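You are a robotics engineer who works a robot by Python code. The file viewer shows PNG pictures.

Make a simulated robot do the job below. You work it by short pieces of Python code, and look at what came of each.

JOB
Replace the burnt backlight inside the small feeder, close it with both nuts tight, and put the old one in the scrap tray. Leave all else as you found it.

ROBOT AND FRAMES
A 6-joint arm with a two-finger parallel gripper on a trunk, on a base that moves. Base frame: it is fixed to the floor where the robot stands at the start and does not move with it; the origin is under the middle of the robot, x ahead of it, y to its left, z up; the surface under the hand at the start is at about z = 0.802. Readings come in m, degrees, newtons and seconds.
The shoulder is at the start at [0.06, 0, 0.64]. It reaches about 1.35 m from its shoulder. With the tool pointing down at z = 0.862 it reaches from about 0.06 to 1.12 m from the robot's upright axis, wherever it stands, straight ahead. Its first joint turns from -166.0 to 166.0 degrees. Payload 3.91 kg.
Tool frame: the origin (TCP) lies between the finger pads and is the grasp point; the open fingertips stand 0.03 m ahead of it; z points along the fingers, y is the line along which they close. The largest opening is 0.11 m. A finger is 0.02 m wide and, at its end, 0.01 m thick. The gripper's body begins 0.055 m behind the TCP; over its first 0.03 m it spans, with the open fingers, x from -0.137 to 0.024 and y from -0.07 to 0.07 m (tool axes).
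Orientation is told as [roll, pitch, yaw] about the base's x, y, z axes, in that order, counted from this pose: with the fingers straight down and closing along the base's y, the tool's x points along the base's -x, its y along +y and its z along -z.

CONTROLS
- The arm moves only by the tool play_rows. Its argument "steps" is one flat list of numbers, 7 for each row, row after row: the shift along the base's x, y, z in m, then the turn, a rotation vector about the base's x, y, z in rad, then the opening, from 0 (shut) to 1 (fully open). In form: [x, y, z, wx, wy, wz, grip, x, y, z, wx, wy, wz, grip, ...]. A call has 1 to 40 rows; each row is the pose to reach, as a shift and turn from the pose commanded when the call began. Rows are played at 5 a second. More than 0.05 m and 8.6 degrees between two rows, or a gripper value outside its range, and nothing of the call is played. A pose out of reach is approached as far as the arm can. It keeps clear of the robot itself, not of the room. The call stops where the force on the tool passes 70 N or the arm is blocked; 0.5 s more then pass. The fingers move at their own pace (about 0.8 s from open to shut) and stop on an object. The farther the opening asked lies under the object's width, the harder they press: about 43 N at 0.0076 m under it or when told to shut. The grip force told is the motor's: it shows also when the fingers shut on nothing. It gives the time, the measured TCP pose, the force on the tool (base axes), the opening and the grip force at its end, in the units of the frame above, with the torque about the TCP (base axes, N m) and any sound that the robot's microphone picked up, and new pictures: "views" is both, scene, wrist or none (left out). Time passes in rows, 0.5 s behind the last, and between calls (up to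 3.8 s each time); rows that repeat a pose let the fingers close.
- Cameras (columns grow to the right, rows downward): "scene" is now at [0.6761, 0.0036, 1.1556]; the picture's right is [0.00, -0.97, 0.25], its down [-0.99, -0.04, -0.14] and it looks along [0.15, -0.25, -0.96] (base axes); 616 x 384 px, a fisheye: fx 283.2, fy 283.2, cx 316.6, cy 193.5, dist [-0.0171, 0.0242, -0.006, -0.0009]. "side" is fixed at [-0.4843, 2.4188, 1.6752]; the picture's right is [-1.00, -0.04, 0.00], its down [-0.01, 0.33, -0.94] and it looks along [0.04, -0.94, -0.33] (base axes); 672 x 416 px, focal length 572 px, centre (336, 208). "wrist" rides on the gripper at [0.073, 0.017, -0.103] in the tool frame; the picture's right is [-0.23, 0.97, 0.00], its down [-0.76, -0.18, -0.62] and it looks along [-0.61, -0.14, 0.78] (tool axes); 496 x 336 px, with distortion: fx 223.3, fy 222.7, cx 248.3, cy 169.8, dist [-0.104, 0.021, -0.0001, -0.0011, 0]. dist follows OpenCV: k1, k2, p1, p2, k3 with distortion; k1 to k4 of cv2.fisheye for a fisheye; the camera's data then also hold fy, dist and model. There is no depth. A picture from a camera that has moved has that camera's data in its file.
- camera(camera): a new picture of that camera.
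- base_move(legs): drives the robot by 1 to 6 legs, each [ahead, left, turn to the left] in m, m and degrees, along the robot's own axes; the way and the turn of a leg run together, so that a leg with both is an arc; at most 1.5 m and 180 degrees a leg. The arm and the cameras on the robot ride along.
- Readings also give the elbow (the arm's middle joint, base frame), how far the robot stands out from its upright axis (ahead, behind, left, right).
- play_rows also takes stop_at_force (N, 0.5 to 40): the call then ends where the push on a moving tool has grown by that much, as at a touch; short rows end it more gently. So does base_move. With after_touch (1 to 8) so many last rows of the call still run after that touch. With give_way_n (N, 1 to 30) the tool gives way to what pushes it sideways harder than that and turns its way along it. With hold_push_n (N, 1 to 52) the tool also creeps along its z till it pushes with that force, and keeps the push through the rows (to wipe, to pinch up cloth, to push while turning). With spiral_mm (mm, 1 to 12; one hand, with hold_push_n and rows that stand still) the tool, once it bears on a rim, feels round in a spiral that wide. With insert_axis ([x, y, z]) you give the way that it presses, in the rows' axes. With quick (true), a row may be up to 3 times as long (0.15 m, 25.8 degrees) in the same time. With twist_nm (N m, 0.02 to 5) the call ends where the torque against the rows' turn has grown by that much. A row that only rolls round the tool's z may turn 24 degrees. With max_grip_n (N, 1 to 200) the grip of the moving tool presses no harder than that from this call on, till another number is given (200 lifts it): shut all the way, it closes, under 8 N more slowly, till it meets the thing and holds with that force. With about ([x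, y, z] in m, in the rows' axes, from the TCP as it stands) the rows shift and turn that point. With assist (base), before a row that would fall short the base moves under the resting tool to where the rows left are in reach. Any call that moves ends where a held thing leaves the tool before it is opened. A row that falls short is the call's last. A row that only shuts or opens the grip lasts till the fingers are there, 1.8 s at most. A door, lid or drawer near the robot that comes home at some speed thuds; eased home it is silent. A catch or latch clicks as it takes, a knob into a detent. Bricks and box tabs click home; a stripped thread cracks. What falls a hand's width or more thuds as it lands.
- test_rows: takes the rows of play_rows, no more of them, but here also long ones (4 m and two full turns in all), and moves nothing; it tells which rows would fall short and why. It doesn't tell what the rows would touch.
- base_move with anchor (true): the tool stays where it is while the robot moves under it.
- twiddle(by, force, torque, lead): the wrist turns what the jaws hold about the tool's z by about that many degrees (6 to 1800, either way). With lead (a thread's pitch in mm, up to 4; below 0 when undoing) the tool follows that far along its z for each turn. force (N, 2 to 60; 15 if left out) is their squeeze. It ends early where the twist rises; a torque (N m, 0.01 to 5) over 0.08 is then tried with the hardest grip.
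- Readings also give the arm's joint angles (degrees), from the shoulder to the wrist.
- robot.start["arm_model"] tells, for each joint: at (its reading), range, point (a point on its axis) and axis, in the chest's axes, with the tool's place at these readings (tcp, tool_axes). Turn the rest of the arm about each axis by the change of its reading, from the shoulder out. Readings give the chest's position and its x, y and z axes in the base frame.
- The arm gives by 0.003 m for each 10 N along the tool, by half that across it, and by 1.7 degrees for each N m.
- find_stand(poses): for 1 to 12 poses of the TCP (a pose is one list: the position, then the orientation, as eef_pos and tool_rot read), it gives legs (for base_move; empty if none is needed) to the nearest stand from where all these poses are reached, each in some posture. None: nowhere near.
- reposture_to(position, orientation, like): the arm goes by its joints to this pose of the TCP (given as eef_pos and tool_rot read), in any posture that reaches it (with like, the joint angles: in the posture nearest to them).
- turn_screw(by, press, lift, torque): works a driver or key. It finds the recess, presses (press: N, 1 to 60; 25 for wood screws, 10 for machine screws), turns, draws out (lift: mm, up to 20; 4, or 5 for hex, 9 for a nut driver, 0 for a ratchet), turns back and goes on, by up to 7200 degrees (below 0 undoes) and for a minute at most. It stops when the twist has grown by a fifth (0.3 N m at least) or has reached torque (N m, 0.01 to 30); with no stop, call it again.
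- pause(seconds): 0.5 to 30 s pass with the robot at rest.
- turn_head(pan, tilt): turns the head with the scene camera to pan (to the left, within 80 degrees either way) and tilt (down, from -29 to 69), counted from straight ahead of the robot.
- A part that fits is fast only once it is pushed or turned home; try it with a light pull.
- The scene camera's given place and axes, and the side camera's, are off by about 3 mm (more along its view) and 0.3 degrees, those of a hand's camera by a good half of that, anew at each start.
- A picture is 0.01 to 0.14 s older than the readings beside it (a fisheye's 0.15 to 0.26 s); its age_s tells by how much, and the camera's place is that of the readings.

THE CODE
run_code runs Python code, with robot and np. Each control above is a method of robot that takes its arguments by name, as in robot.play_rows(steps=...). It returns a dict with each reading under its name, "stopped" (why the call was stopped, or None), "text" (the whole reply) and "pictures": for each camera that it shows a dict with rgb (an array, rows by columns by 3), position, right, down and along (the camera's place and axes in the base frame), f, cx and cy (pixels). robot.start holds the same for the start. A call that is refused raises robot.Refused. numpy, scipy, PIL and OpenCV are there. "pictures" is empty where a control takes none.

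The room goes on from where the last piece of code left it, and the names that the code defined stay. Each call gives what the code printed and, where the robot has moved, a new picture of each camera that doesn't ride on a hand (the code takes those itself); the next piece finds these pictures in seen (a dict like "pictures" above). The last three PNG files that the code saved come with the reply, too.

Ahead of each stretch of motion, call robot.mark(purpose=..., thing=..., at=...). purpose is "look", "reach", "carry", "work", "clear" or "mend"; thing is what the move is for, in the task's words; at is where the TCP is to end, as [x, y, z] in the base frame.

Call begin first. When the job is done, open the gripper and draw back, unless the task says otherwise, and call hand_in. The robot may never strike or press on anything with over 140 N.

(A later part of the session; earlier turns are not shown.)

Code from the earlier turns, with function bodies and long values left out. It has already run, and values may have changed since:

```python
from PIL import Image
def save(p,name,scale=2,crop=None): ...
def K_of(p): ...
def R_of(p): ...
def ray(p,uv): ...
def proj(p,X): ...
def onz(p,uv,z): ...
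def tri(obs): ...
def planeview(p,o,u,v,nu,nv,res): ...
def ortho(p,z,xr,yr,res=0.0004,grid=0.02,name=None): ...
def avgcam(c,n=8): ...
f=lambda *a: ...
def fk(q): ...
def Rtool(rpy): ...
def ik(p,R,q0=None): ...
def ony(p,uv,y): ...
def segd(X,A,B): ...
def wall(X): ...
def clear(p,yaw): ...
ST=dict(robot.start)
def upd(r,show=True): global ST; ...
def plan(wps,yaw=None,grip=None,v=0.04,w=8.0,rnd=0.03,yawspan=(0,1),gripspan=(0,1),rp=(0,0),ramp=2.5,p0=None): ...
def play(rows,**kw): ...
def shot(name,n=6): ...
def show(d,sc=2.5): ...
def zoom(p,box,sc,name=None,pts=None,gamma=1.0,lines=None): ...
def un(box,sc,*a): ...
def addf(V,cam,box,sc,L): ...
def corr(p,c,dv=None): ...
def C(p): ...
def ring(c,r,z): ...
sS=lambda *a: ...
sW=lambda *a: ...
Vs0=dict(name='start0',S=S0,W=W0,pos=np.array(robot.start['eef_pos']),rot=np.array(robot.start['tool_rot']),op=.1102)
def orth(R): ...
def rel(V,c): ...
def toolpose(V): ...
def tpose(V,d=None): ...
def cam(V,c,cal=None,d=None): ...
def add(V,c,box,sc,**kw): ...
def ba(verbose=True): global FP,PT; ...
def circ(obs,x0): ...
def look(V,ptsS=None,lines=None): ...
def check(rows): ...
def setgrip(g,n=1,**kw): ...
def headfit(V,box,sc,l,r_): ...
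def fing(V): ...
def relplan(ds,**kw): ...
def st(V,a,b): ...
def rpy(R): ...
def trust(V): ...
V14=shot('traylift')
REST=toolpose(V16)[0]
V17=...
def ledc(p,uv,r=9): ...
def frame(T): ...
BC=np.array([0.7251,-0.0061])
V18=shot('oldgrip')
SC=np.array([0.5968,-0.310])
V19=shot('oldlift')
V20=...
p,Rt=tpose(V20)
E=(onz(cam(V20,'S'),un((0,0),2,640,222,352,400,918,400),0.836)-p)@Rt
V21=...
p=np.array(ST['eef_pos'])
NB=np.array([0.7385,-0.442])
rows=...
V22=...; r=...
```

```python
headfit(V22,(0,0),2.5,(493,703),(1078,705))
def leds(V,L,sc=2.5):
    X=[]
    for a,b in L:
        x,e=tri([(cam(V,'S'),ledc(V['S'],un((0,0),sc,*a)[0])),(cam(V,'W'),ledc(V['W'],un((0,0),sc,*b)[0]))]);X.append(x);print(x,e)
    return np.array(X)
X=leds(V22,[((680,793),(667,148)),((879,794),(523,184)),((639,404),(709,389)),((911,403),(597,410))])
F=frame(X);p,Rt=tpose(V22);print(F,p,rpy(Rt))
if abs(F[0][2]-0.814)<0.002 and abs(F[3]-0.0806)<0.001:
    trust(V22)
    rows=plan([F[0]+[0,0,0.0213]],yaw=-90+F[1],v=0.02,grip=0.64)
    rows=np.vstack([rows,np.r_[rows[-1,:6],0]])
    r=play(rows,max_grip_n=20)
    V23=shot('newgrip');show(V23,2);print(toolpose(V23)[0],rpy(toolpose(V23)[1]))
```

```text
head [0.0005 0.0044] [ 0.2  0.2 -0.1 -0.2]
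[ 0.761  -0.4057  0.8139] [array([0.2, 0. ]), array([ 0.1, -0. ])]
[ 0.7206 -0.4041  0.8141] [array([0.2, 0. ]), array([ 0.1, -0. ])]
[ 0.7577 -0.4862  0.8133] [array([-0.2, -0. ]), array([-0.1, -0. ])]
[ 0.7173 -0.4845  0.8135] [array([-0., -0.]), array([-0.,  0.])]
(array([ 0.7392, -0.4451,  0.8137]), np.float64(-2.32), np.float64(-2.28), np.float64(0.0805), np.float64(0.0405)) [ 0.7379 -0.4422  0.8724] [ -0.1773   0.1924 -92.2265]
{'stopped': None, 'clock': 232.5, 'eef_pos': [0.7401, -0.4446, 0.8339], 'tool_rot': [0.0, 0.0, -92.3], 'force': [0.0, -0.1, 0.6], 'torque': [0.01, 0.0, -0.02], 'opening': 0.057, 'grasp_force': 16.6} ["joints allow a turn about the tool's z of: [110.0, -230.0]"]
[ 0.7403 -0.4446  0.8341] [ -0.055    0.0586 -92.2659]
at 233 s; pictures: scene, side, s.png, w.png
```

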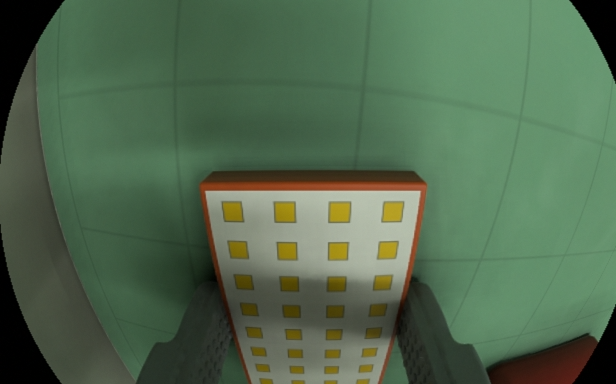

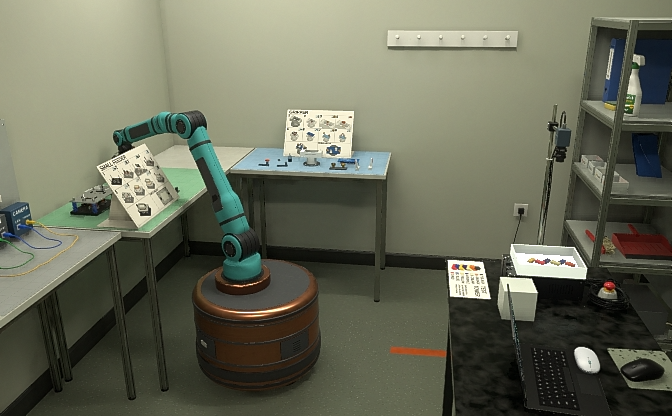

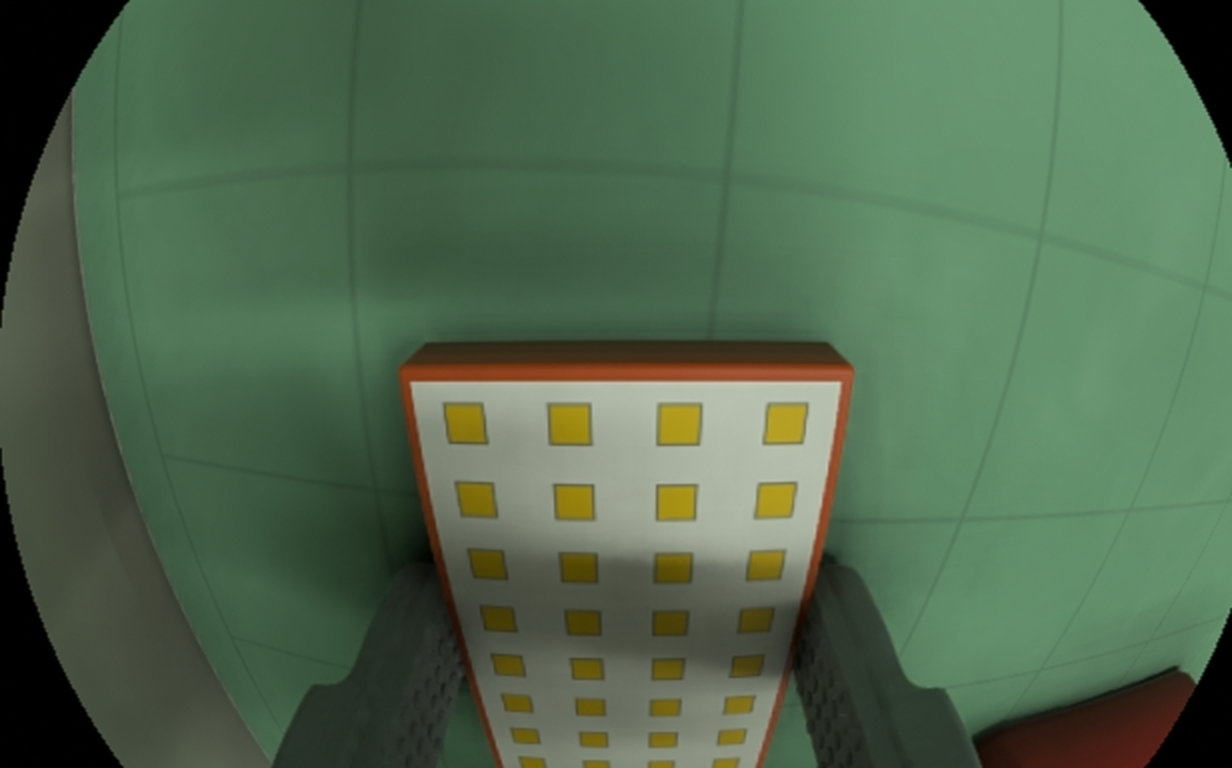

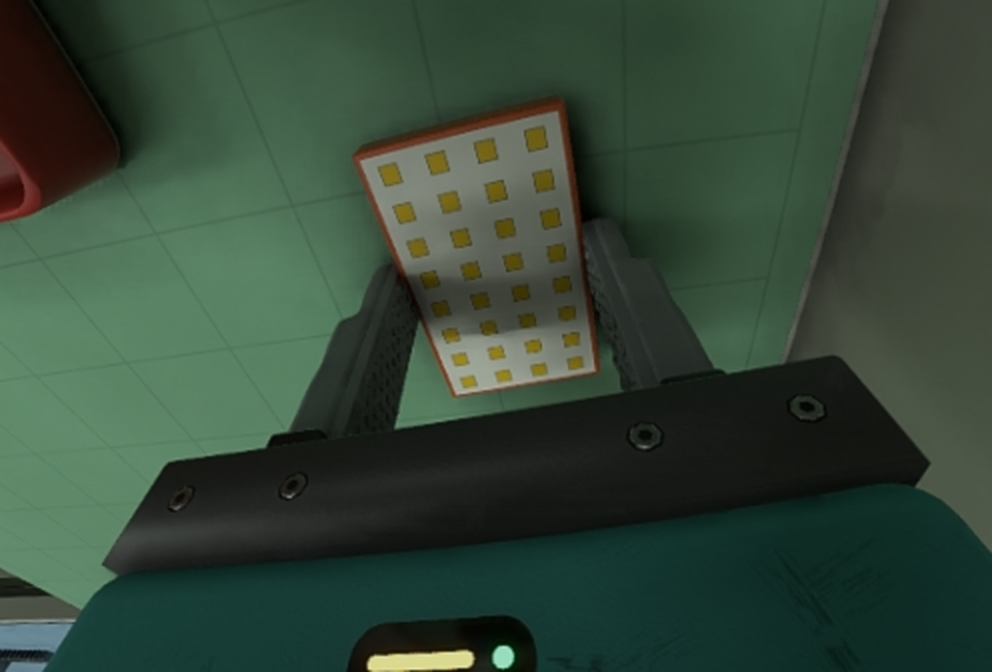

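```python
V23['d']=V22['d'].copy();V18['d']=np.r_[np.zeros(6),V17['d'][6:]]
Xn=leds(V23,[((515,704),(417,247)),((738,704),(550,218)),((465,423),(575,363)),((785,423),(468,382))][2:],2)
Xo=leds(V18,[((463,434),(574,364)),((787,433),(467,382))],2)
print((Xn-tpose(V23)[0])@tpose(V23)[1],(Xo-tpose(V18)[0])@tpose(V18)[1])
robot.mark(purpose='carry',thing='new backlight',at=[*BC,0.898])
trust(V23);p=np.array(ST['eef_pos']);T=BC+[0.0001,0.0005]
rows=plan([(p[0],p[1],0.915),(0.73,-0.2,0.96),(*T,0.965),(*T,0.911)],yaw=-97.65,rnd=0.035,v=0.038,yawspan=(0.15,0.8),ramp=3.5)
if check(rows)>0.008:
    r=play(rows,max_grip_n=20);V24=shot('newhover')
    Image.fromarray(np.vstack([zoom(V['S'],(90,0,540,260),2.5,None,gamma=0.7) for V in (V19,V24)])).save('a.png')
    Image.fromarray(np.hstack([zoom(V['W'],(80,0,370,220),3,None,gamma=0.6) for V in (V19,V24)])).save('b.png')
```

```text
[ 0.7589 -0.4859  0.8121] [array([0.2, 0. ]), array([0.1, 0. ])]
[ 0.7183 -0.4843  0.8122] [array([0., 0.]), array([ 0., -0.])]
[ 0.7401 -0.0494  0.8776] [array([0.4, 0. ]), array([0.1, 0. ])]
[ 0.6999 -0.0441  0.8776] [array([0.1, 0. ]), array([ 0., -0.])]
[[-0.0406  0.0203  0.0219]
 [-0.0406 -0.0204  0.0218]] [[-0.0399  0.0202  0.0205]
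 [-0.0398 -0.0204  0.0207]]
rows 19 wall, hand-sheet, forearm-sheet [0.0445 0.1115 0.0472] q6 97.0
{'stopped': None, 'clock': 237.3, 'eef_pos': [0.7249, -0.0062, 0.9133], 'tool_rot': [0.2, -0.1, -97.9], 'force': [0.0, 0.2, -0.6], 'torque': [0.01, -0.01, 0.03], 'opening': 0.057, 'grasp_force': 16.4} ["joints allow a turn about the tool's z of: [70.0, -270.0]"]
at 237 s; pictures: scene, side, a.png, b.png
```

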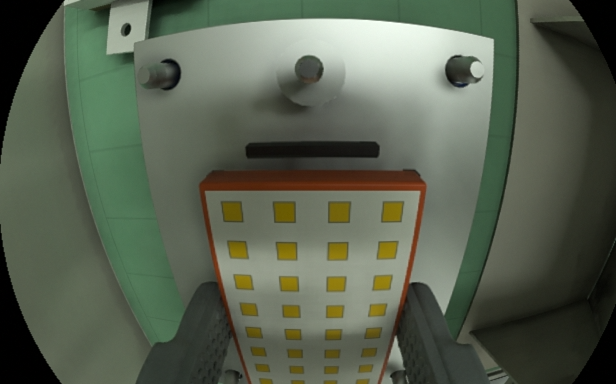

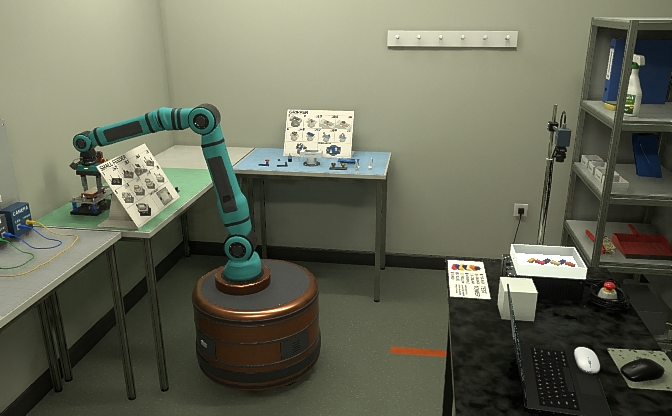

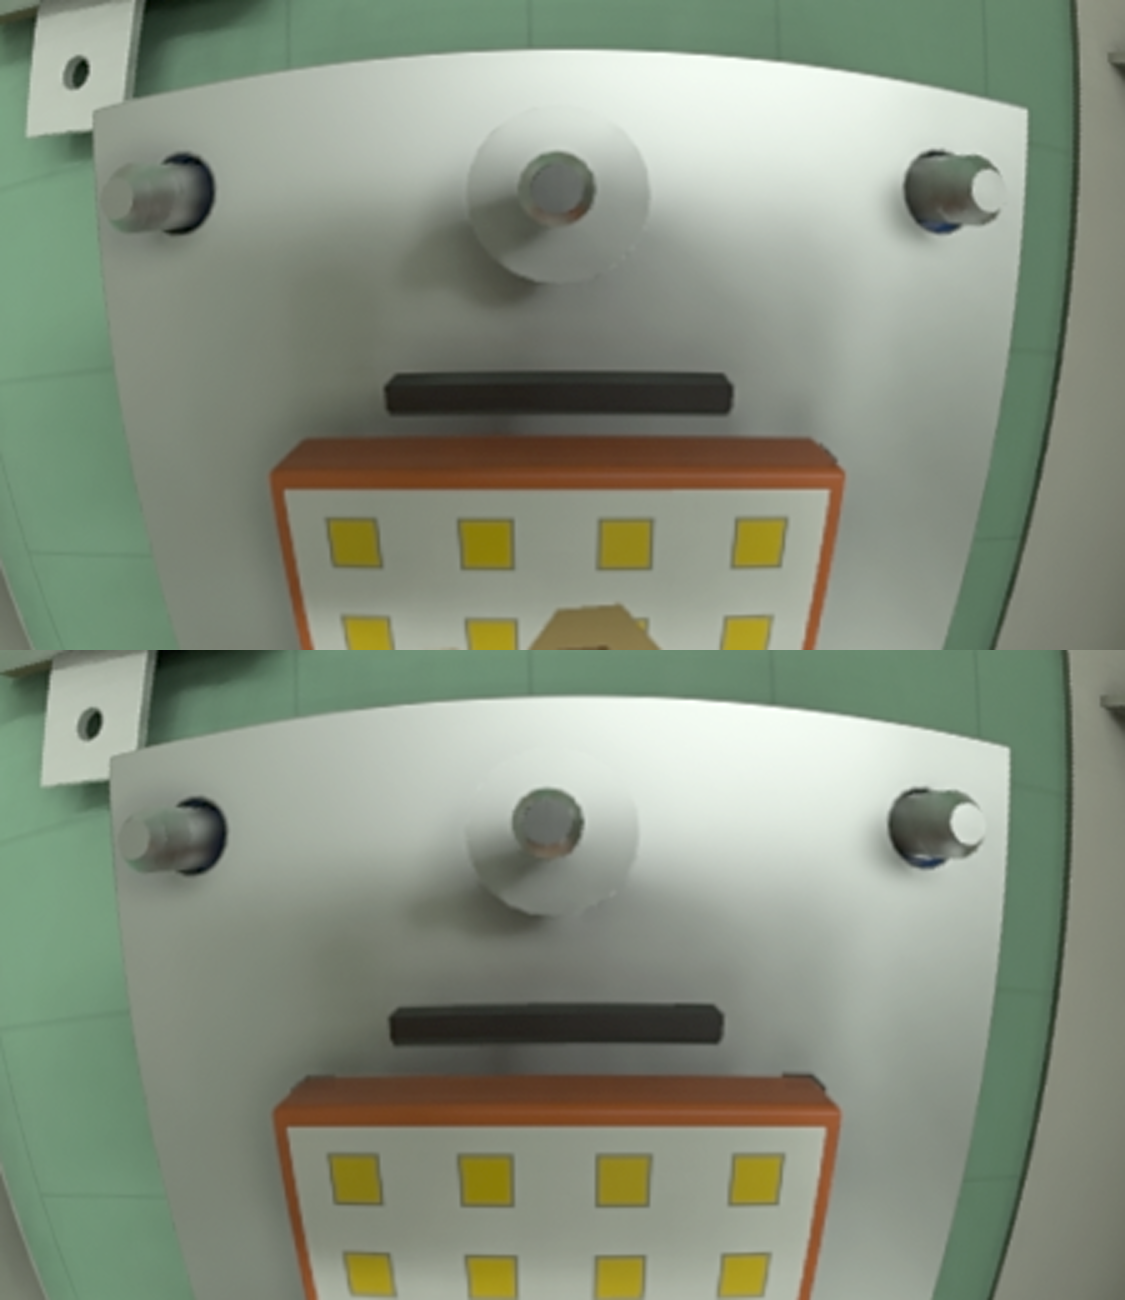

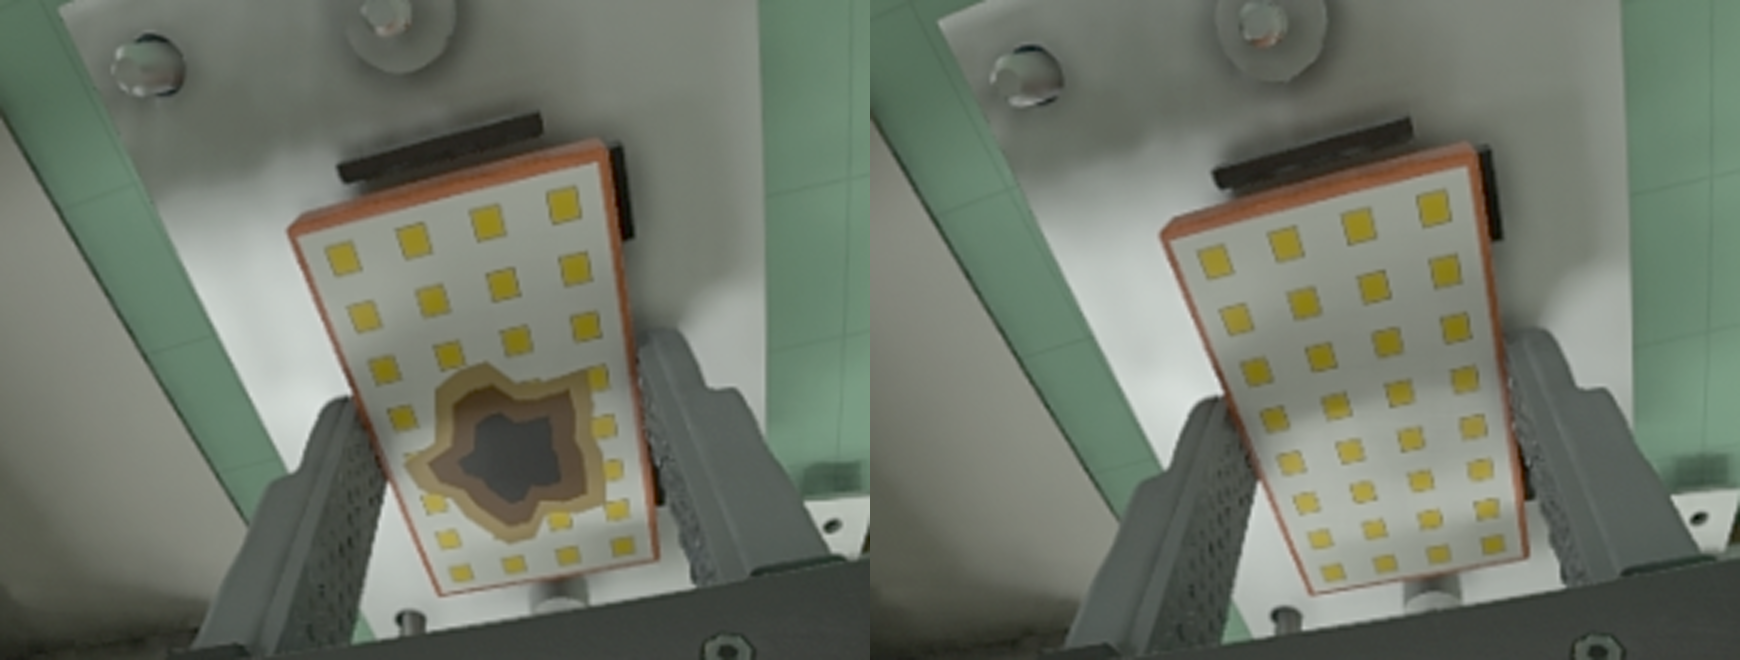

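```python
V24['d']=V22['d'].copy();V19['d']=V18['d'].copy()
for V,s_,w_,L in [(V19,(387,414,731,414),(343,183,543,132),[((463,434),(574,364)),((787,433),(467,382))]),(V24,(392,395,722,393),(349,190,544,137),[((465,423),(575,363)),((785,423),(468,382))])]:
    A=onz(cam(V,'S'),un((90,0),2.5,*s_),0.8715);B=onz(cam(V,'W'),un((80,0),3,*w_),0.8715);p,Rt=tpose(V)
    X=leds(V,L,2);cb=X.mean(0)+Rt[:,0]*0.0403;d=B.mean(0)-A.mean(0)
    print(A,B,'\n len',np.linalg.norm(d),'ang',np.degrees(np.arctan2(-d[0],d[1])),'centre',(A.mean(0)+B.mean(0))/2,'light',cb,p,rpy(Rt))
```

```text
[ 0.7403 -0.05    0.8895] [array([0.4, 0. ]), array([0.1, 0. ])]
[ 0.7    -0.0446  0.8896] [array([0.1, 0. ]), array([ 0., -0.])]
[[ 0.7393 -0.0579  0.8715]
 [ 0.6985 -0.0524  0.8715]] [[0.7114 0.0449 0.8715]
 [0.751  0.0396 0.8715]] 
 len 0.09820203811912631 ang -7.194102059611576 centre [ 0.725  -0.0065  0.8715] light [ 0.7253 -0.0073  0.8897] [ 0.7255 -0.0079  0.9104] [ -0.4135   0.196  -97.4191]
[ 0.7393 -0.0493  0.8908] [array([0.4, 0. ]), array([0.1, 0. ])]
[ 0.6991 -0.0437  0.8907] [array([0.2, 0. ]), array([ 0.1, -0. ])]
[[ 0.7382 -0.0581  0.8715]
 [ 0.6982 -0.0527  0.8715]] [[0.7113 0.0446 0.8715]
 [0.7508 0.0395 0.8715]] 
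 len 0.09833104688155558 ang -7.511907752030031 centre [ 0.7246 -0.0067  0.8715] light [ 0.7248 -0.0066  0.8907] [ 0.7247 -0.0062  0.9126] [  0.1812  -0.0708 -97.8696]
at 237 s; pictures: none, as the robot has not moved
```

```python
trust(V24)
r=play(relplan([(-0.0001,0,-0.004),(-0.0001,0,-0.0175)],yaw=-97.6,yawspan=(0,0.4),v=0.003,rnd=0.001),stop_at_force=4,max_grip_n=20)
V25=shot('newset');V25['d']=V22['d'].copy();print(toolpose(V25)[0],rpy(toolpose(V25)[1]))
Image.fromarray(np.vstack([zoom(V['S'],(90,0,540,260),2.5,None,gamma=0.7) for V in (V18,V25)])).save('a.png')
Image.fromarray(np.hstack([zoom(V['W'],(80,0,370,220),3,None,gamma=0.6) for V in (V18,V25)])).save('b.png')
```

```text
{'stopped': "stopped in row 9: the force on the tool changed by as much as was asked; the commanded pose now lies on the row's line, as far along as the tool got", 'clock': 239.5, 'eef_pos': [0.7254, -0.0064, 0.9007], 'tool_rot': [0.2, 0.0, -97.3], 'force': [0.5, -0.5, 1.4], 'torque': [0.01, 0.02, 0.01], 'opening': 0.057, 'grasp_force': 16.4} ["joints allow a turn about the tool's z of: [70.0, -270.0]", "stopped in row 9: the force on the tool changed by as much as was asked; the commanded pose now lies on the row's line, as far along as the tool got"]
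[ 0.7245 -0.0068  0.8998] [  0.1247  -0.0278 -97.3097]
at 240 s; pictures: scene, side, a.png, b.png
```

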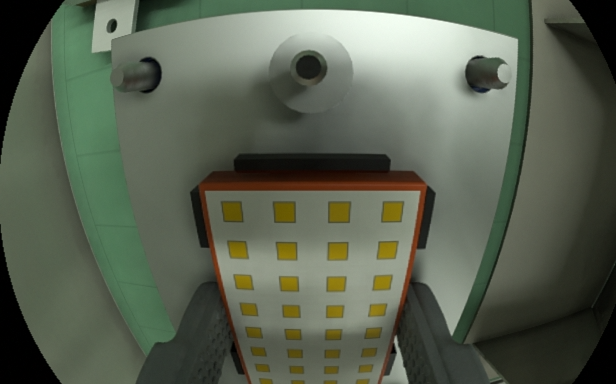

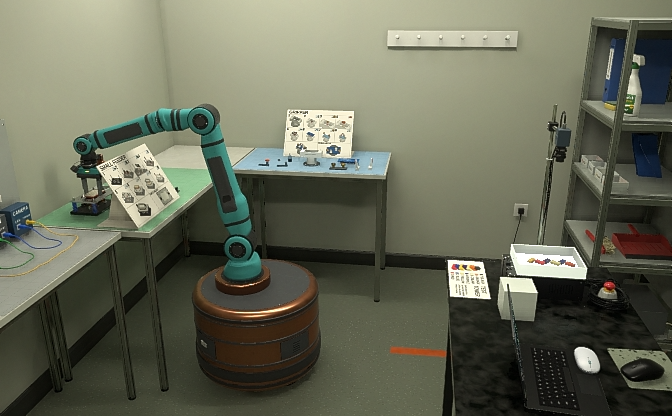

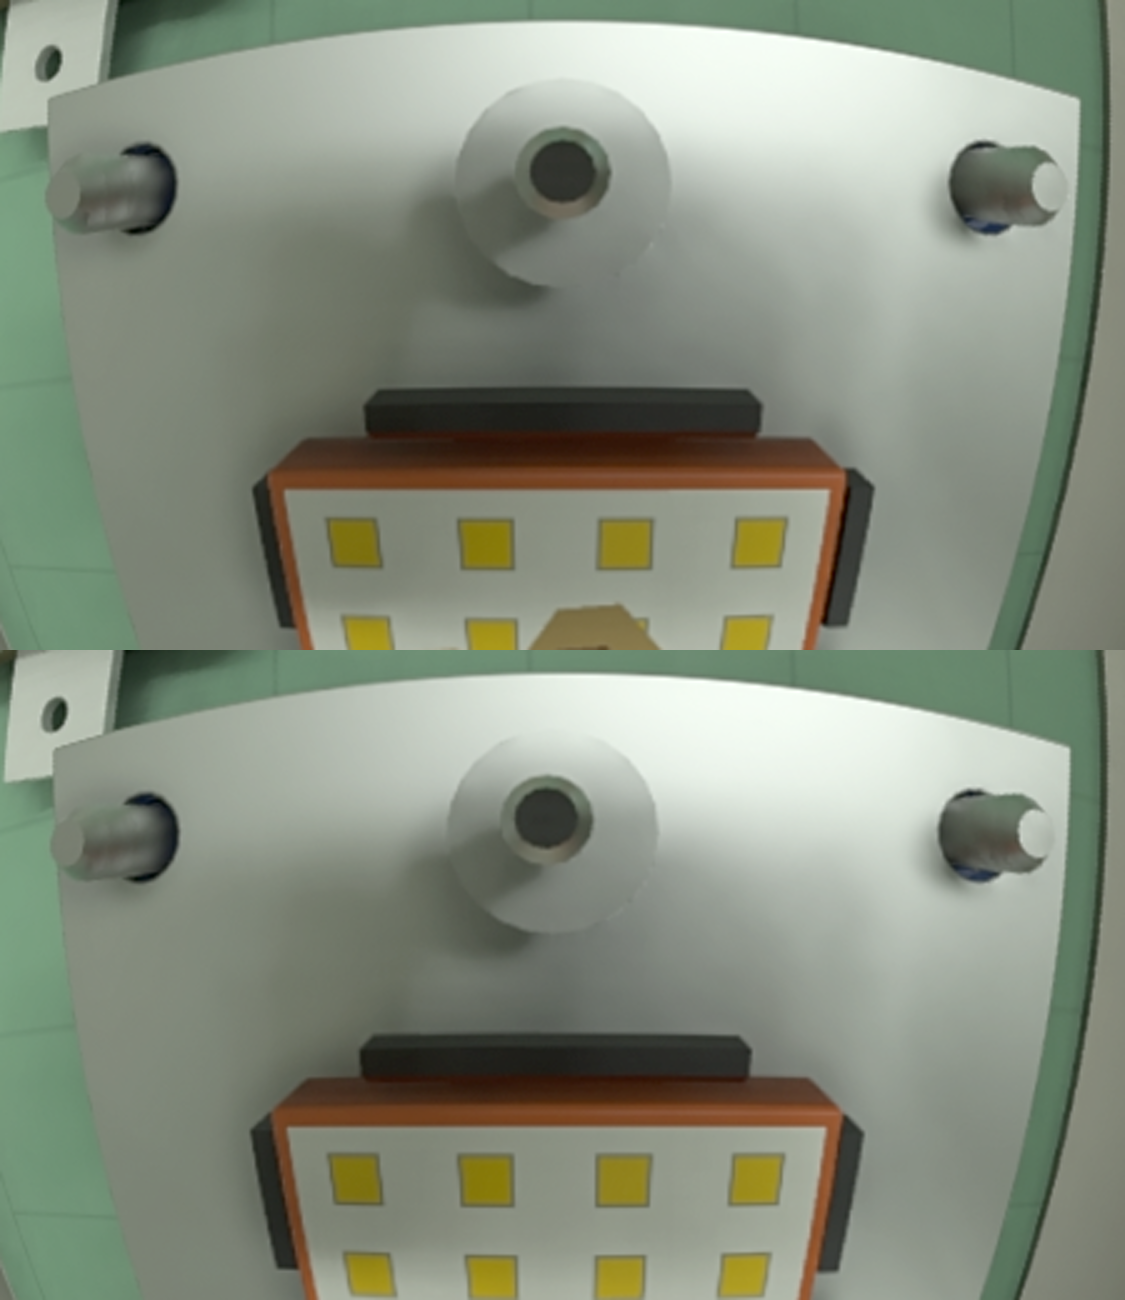

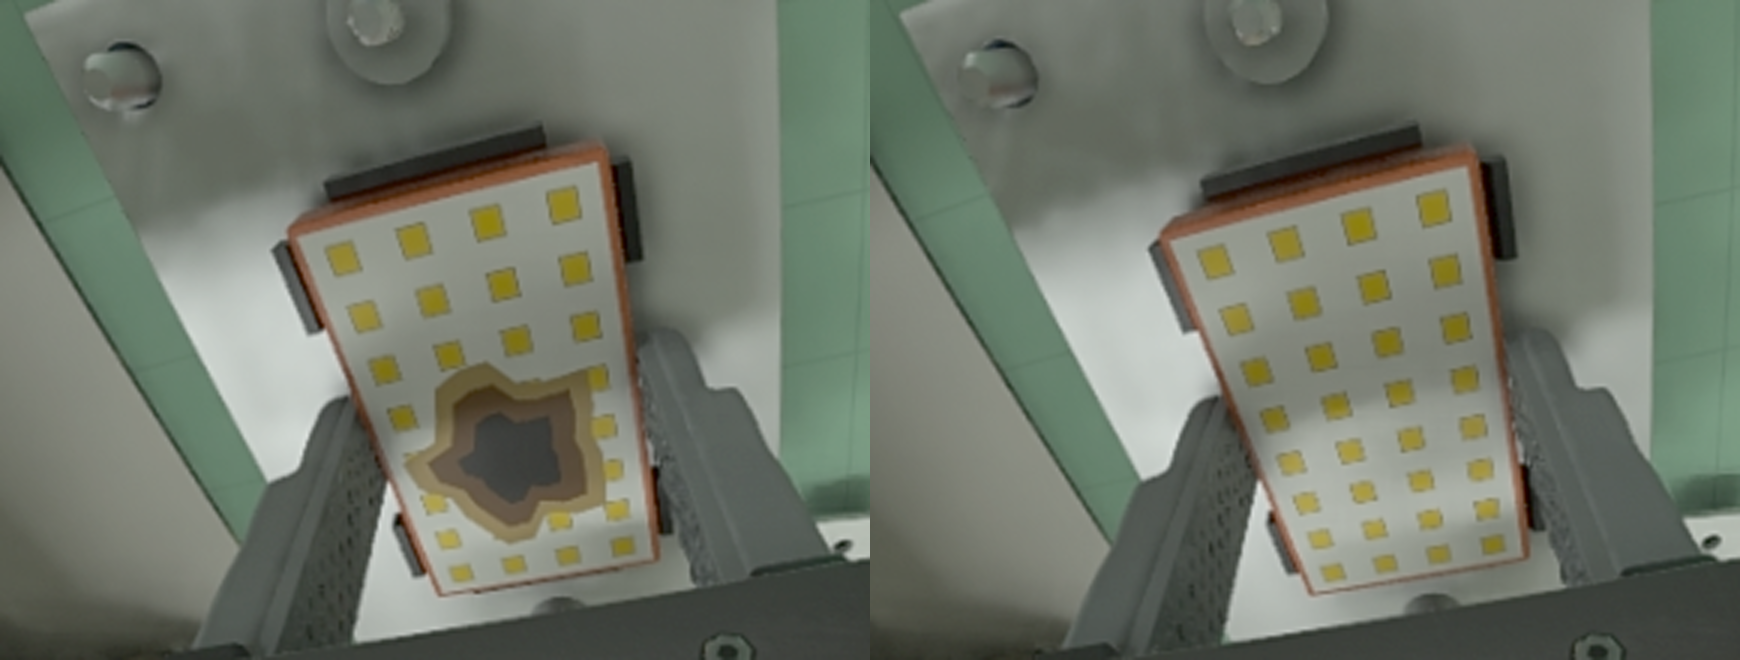

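```python
robot.mark(purpose='clear',thing='new backlight',at=[*BC,0.95])
setgrip(0.68);V26=shot('newfree');V26['d']=V22['d'].copy()
X=leds(V26,[((465,423),(575,363)),((785,423),(468,382)),((525,736),(543,181)),((731,737),(404,213))],2)
show(V26,2)
if np.abs(X[:,2]-0.8773).max()<0.002:
    trust(V26);p=np.array(ST['eef_pos'])
    rows=plan([(p[0],p[1],0.965),(REST[0],REST[1],0.95),(REST[0],REST[1],0.882)],yaw=-103.9,grip=0.88,rnd=0.035,v=0.035,yawspan=(0.2,0.8),gripspan=(0.15,0.6))
    if check(rows)>0.008:
        robot.mark(purpose='reach',thing='feeder platform (cover)',at=list(REST))
        r=play(rows);V27=shot('trayagain');save(V26['S'],'a.png',2);show(V27)
```

```text
{'stopped': None, 'clock': 240.1, 'eef_pos': [0.7253, -0.0063, 0.9003], 'tool_rot': [0.1, 0.0, -97.3], 'force': [-0.5, 0.2, 0.2], 'torque': [0.03, 0.01, 0.0], 'opening': 0.0744, 'grasp_force': 0.0} ['mean force: [0.18, -0.17, 0.64]', "joints allow a turn about the tool's z of: [70.0, -270.0]"]
[ 0.7394 -0.0497  0.8779] [array([0.3, 0. ]), array([0.1, 0. ])]
[ 0.6991 -0.0445  0.8779] [array([0.2, 0. ]), array([ 0.1, -0. ])]
[0.7482 0.0188 0.8785] [array([0.4, 0. ]), array([ 0.3, -0. ])]
[0.7081 0.024  0.8785] [array([0.2, 0. ]), array([ 0.1, -0. ])]
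rows 12 wall, hand-sheet, forearm-sheet [0.018  0.1133 0.0436] q6 88.0
{'stopped': None, 'clock': 243.4, 'eef_pos': [0.7918, -0.2039, 0.8815], 'tool_rot': [-0.1, -0.2, -104.2], 'force': [-0.7, 0.8, -1.1], 'torque': [0.03, -0.03, 0.0], 'opening': 0.0966, 'grasp_force': 0.0} ["joints allow a turn about the tool's z of: [80.0, -260.0]"]
at 243 s; pictures: scene, side, a.png, s.png, w.png
```

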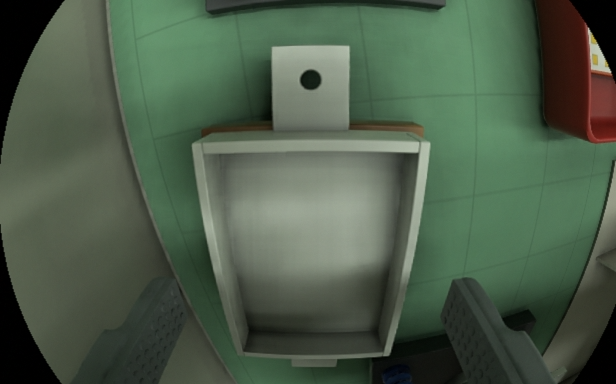

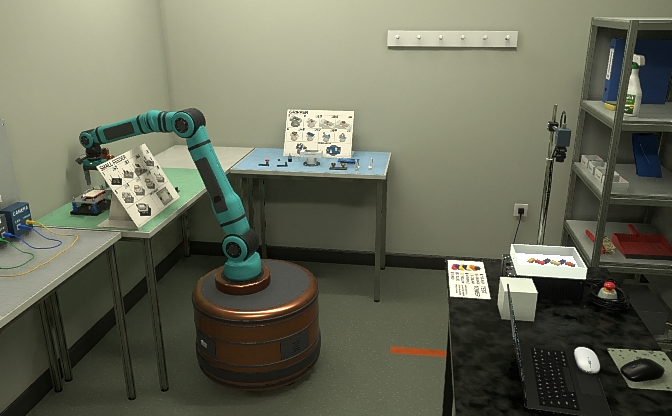

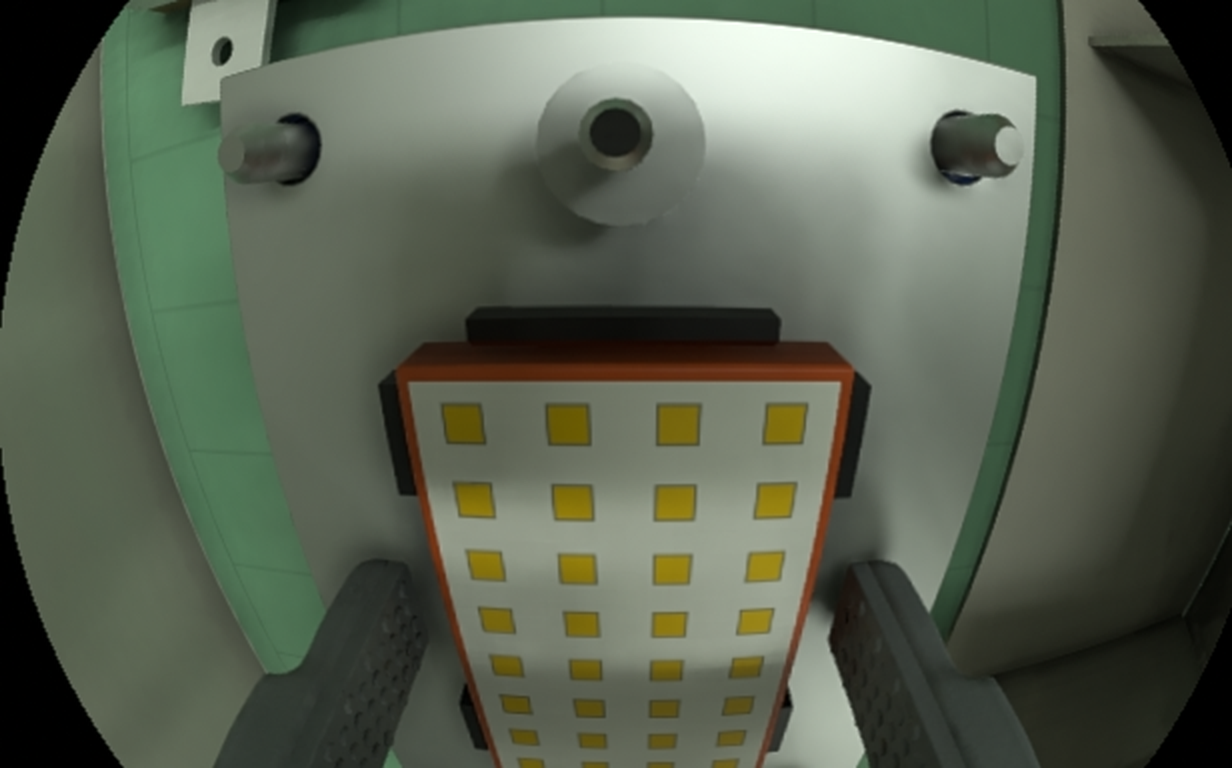

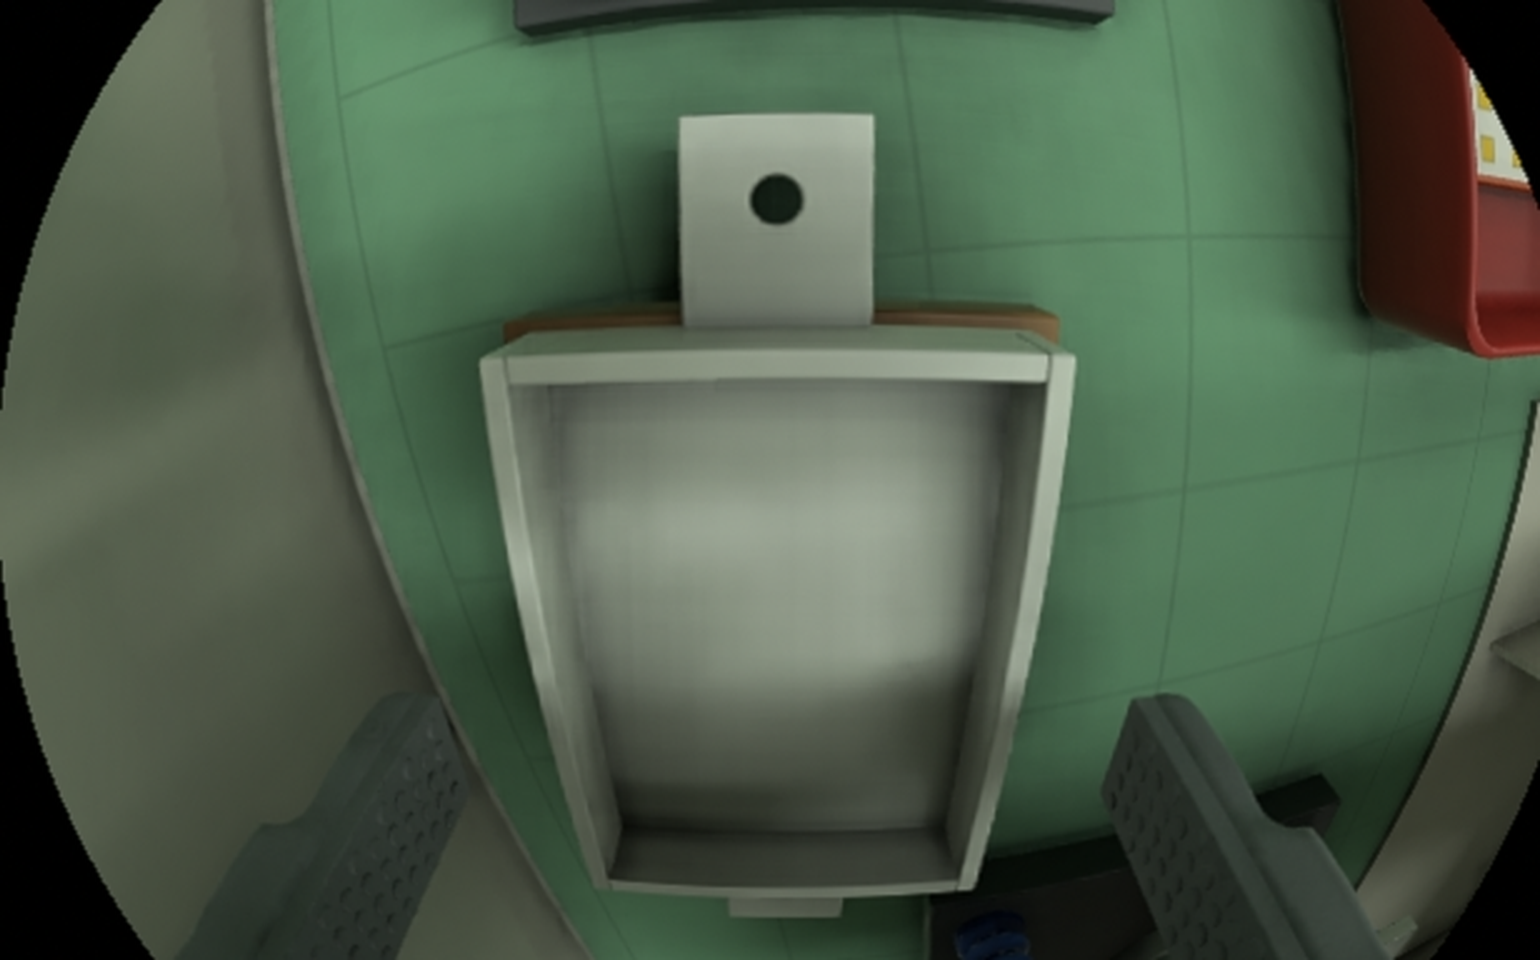

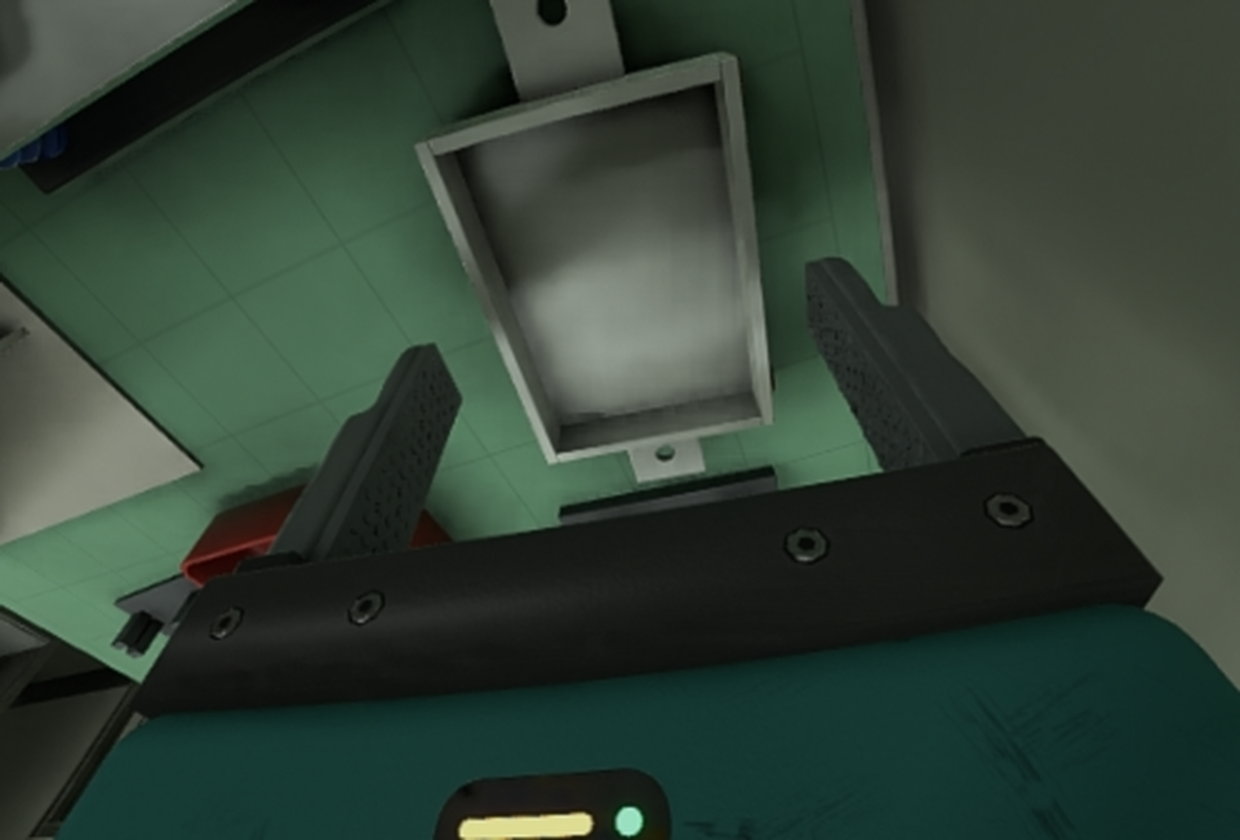

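```python
headfit(V27,(0,0),2.5,(438,699),(1134,699))
X=np.array([tri([(cam(V27,'S'),f(*a)[0]),(cam(V27,'W'),f(*b)[0])])[0] for a,b in [((596,888),(736,58)),((974,889),(416,147)),((481,360),(772,422)),((1075,355),(552,463))]])
F=frame(X);p,Rt=tpose(V27);print(X,F,p,rpy(Rt))
assert np.linalg.norm(F[0][:2]-REST[:2])<0.003 and abs(F[0][2]-0.8343)<0.002
trust(V27)
rows=plan([F[0]+[0,0,0.015]],yaw=-90+(F[1]+F[2])/2,v=0.02,grip=0.85)
rows=np.vstack([rows,np.r_[rows[-1,:6],0]])
r=play(rows,max_grip_n=25);V28=shot('traygrip2')
assert 0.077<r['opening']<0.082
robot.mark(purpose='carry',thing='feeder platform (cover)',at=[0.725,-0.0063,0.9135])
trust(V28);p=np.array(ST['eef_pos']);T=(0.725,-0.0063)
rows=plan([(p[0],p[1],0.968),(*T,0.972),(*T,0.936)],yaw=-97.4,rnd=0.03,v=0.032,yawspan=(0.3,0.8),ramp=3.5)
if check(rows)>0.008:
    r=play(rows,max_grip_n=25);V29=shot('trayhover')
    Image.fromarray(np.vstack([zoom(V['S'],(130,0,500,200),3,None,gamma=0.8) for V in (V14,V29)])).save('a.png')
    Image.fromarray(np.vstack([zoom(V['W'],(100,0,350,90),5,None,gamma=0.6) for V in (V14,V29)])).save('b.png')
```

```text
head [0.0007 0.004 ] [ 0.5 -0.2 -0.6  0.1]
[[ 0.8446 -0.1598  0.8359]
 [ 0.7677 -0.1412  0.8365]
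 [ 0.8179 -0.266   0.8347]
 [ 0.7413 -0.2471  0.8353]] (array([ 0.7929, -0.2035,  0.8356]), np.float64(-14.05), np.float64(-13.75), np.float64(0.1093), np.float64(0.079)) [ 0.7918 -0.204   0.8816] [  -0.141    -0.1878 -104.2127]
{'stopped': None, 'clock': 245.6, 'eef_pos': [0.7928, -0.203, 0.8511], 'tool_rot': [0.0, 0.3, -103.7], 'force': [0.4, 0.8, 0.6], 'torque': [-0.03, -0.04, 0.04], 'opening': 0.0795, 'grasp_force': 25.0} ["joints allow a turn about the tool's z of: [80.0, -260.0]"]
rows 15 wall, hand-sheet, forearm-sheet [0.0175 0.1095 0.0297] q6 97.0
{'stopped': None, 'clock': 249.0, 'eef_pos': [0.7251, -0.0047, 0.9359], 'tool_rot': [-0.1, -0.2, -97.6], 'force': [-0.1, -0.4, -1.2], 'torque': [0.01, -0.01, 0.0], 'opening': 0.0795, 'grasp_force': 24.9} ["joints allow a turn about the tool's z of: [70.0, -270.0]"]
at 249 s; pictures: scene, side, a.png, b.png
```

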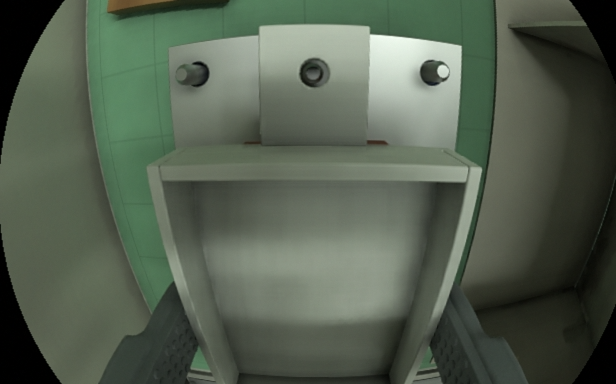

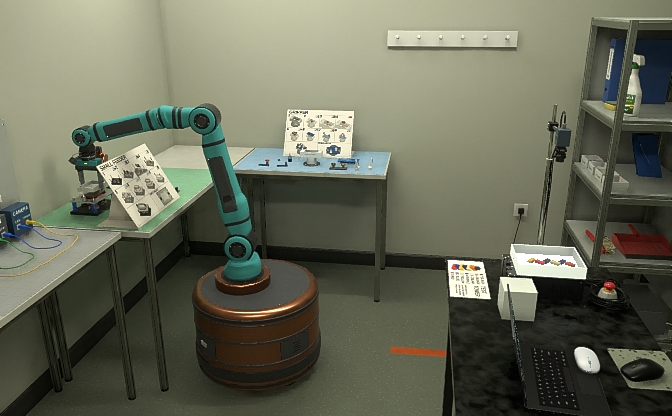

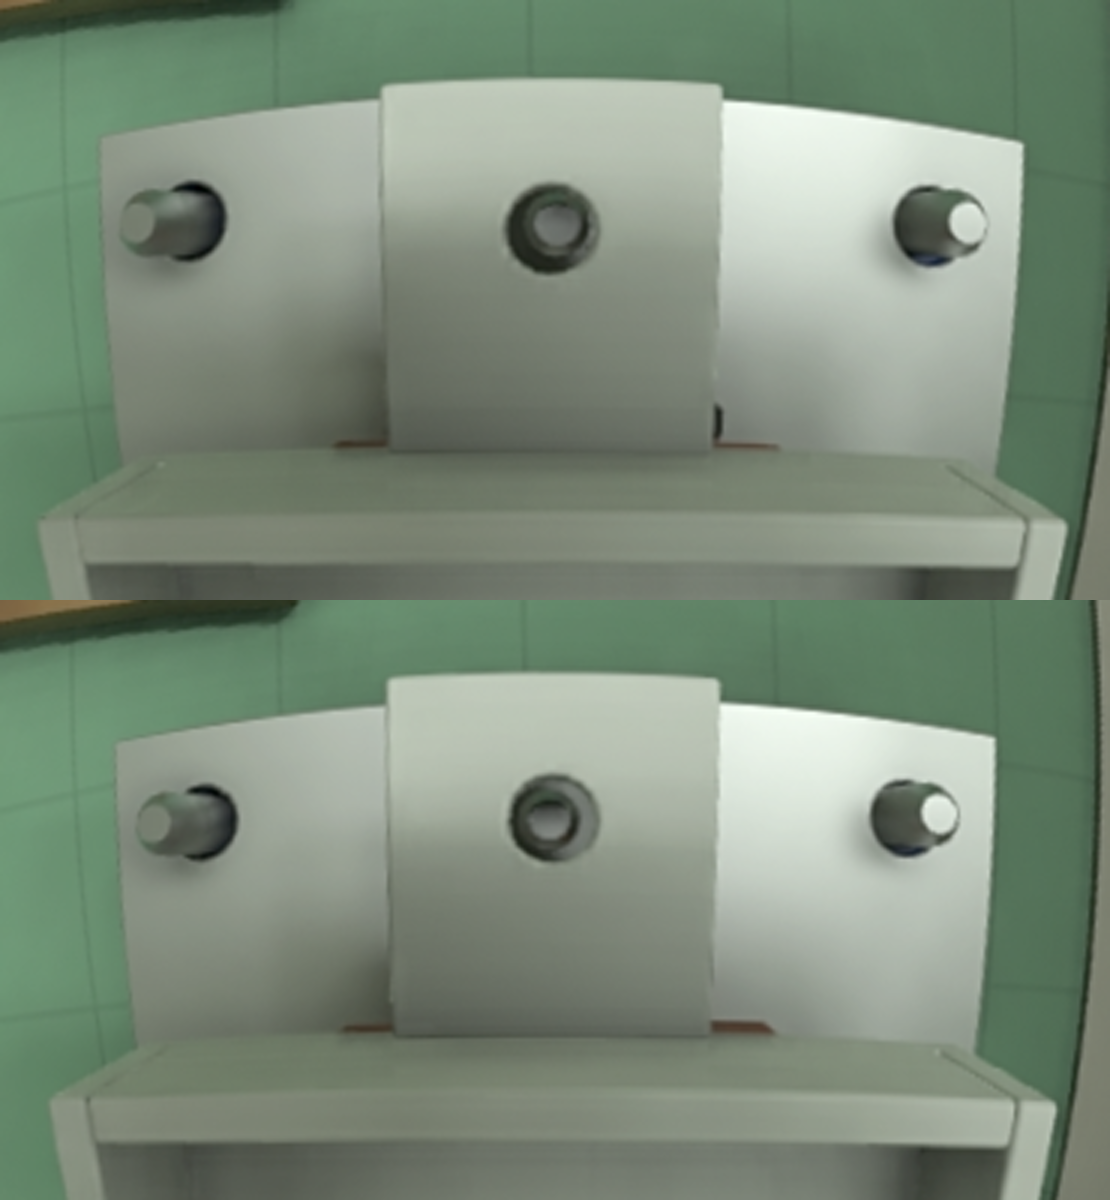

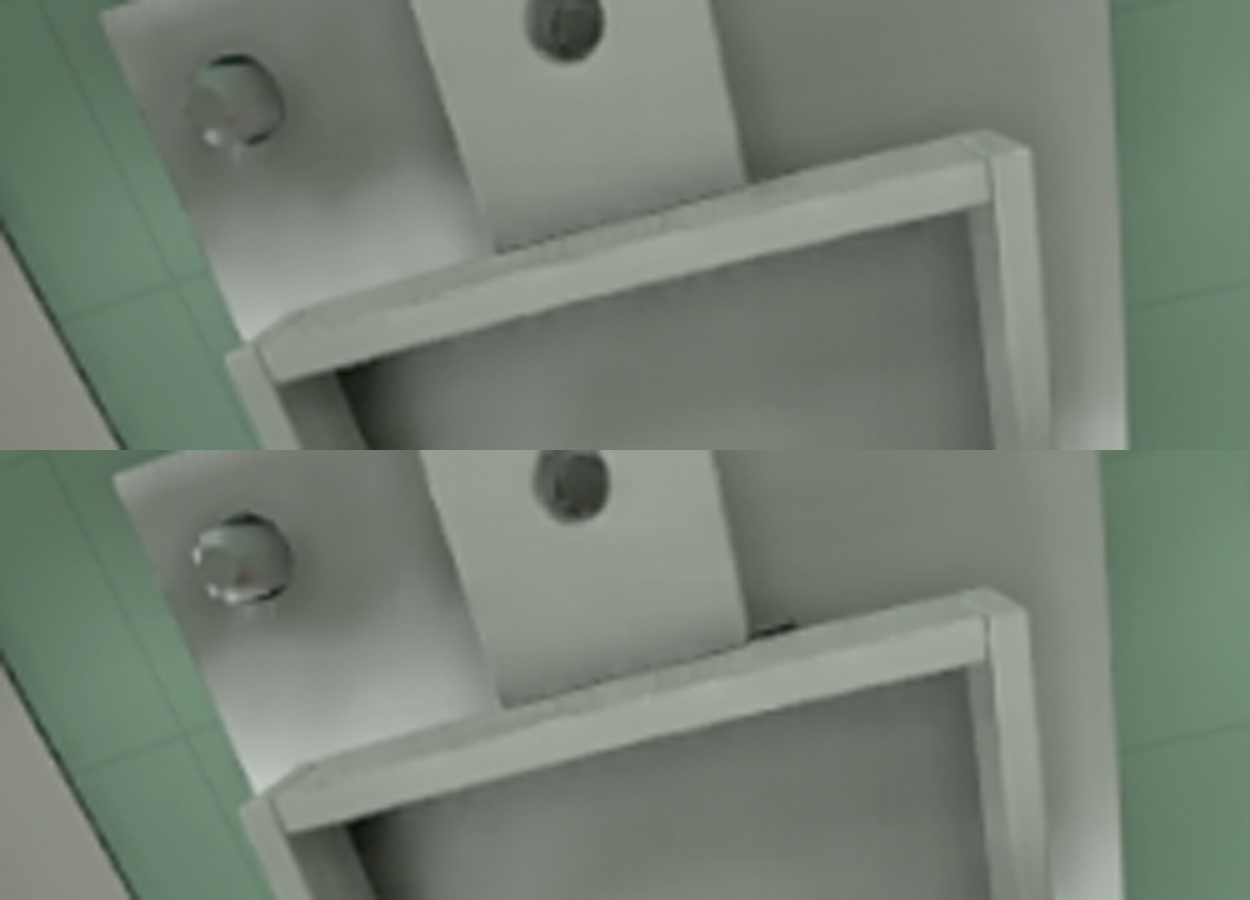

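```python
V29['d']=V27['d'].copy()
sl=onz(cam(V24,'W'),un((80,0),3,392,22),.8935)[0];dn=onz(cam(V24,'W'),un((80,0),3,68,20),.8657)[0];print(sl-dn,PT['sL17']-PT['dNL17'])
p,Rt=tpose(V29);ze=p[2]-0.0335
dn2=onz(cam(V29,'W'),un((100,0),5,113,28),.8657)[0];hl=onz(cam(V29,'W'),un((100,0),5,571,35),ze)[0]
sr=onz(cam(V29,'S'),un((130,0),3,547,218),.8935)[0];hr=onz(cam(V29,'S'),un((130,0),3,555,217),ze)[0]
print(p,rpy(Rt),'left',dn2+sl-dn,hl,'right',sr,hr)
zoom(V29['W'],(195,0,235,22),25,'a.png',gamma=0.5)
```

```text
[ 0.0599 -0.0259  0.0278] [ 0.0591 -0.0252  0.0272]
[ 0.7249 -0.0056  0.9355] [ -0.0601  -0.1647 -97.6148] left [0.7353 0.0668 0.8935] [0.7346 0.0674 0.902 ] right [ 0.715  -0.0797  0.8935] [ 0.7142 -0.0793  0.902 ]
at 249 s; pictures: a.png
```

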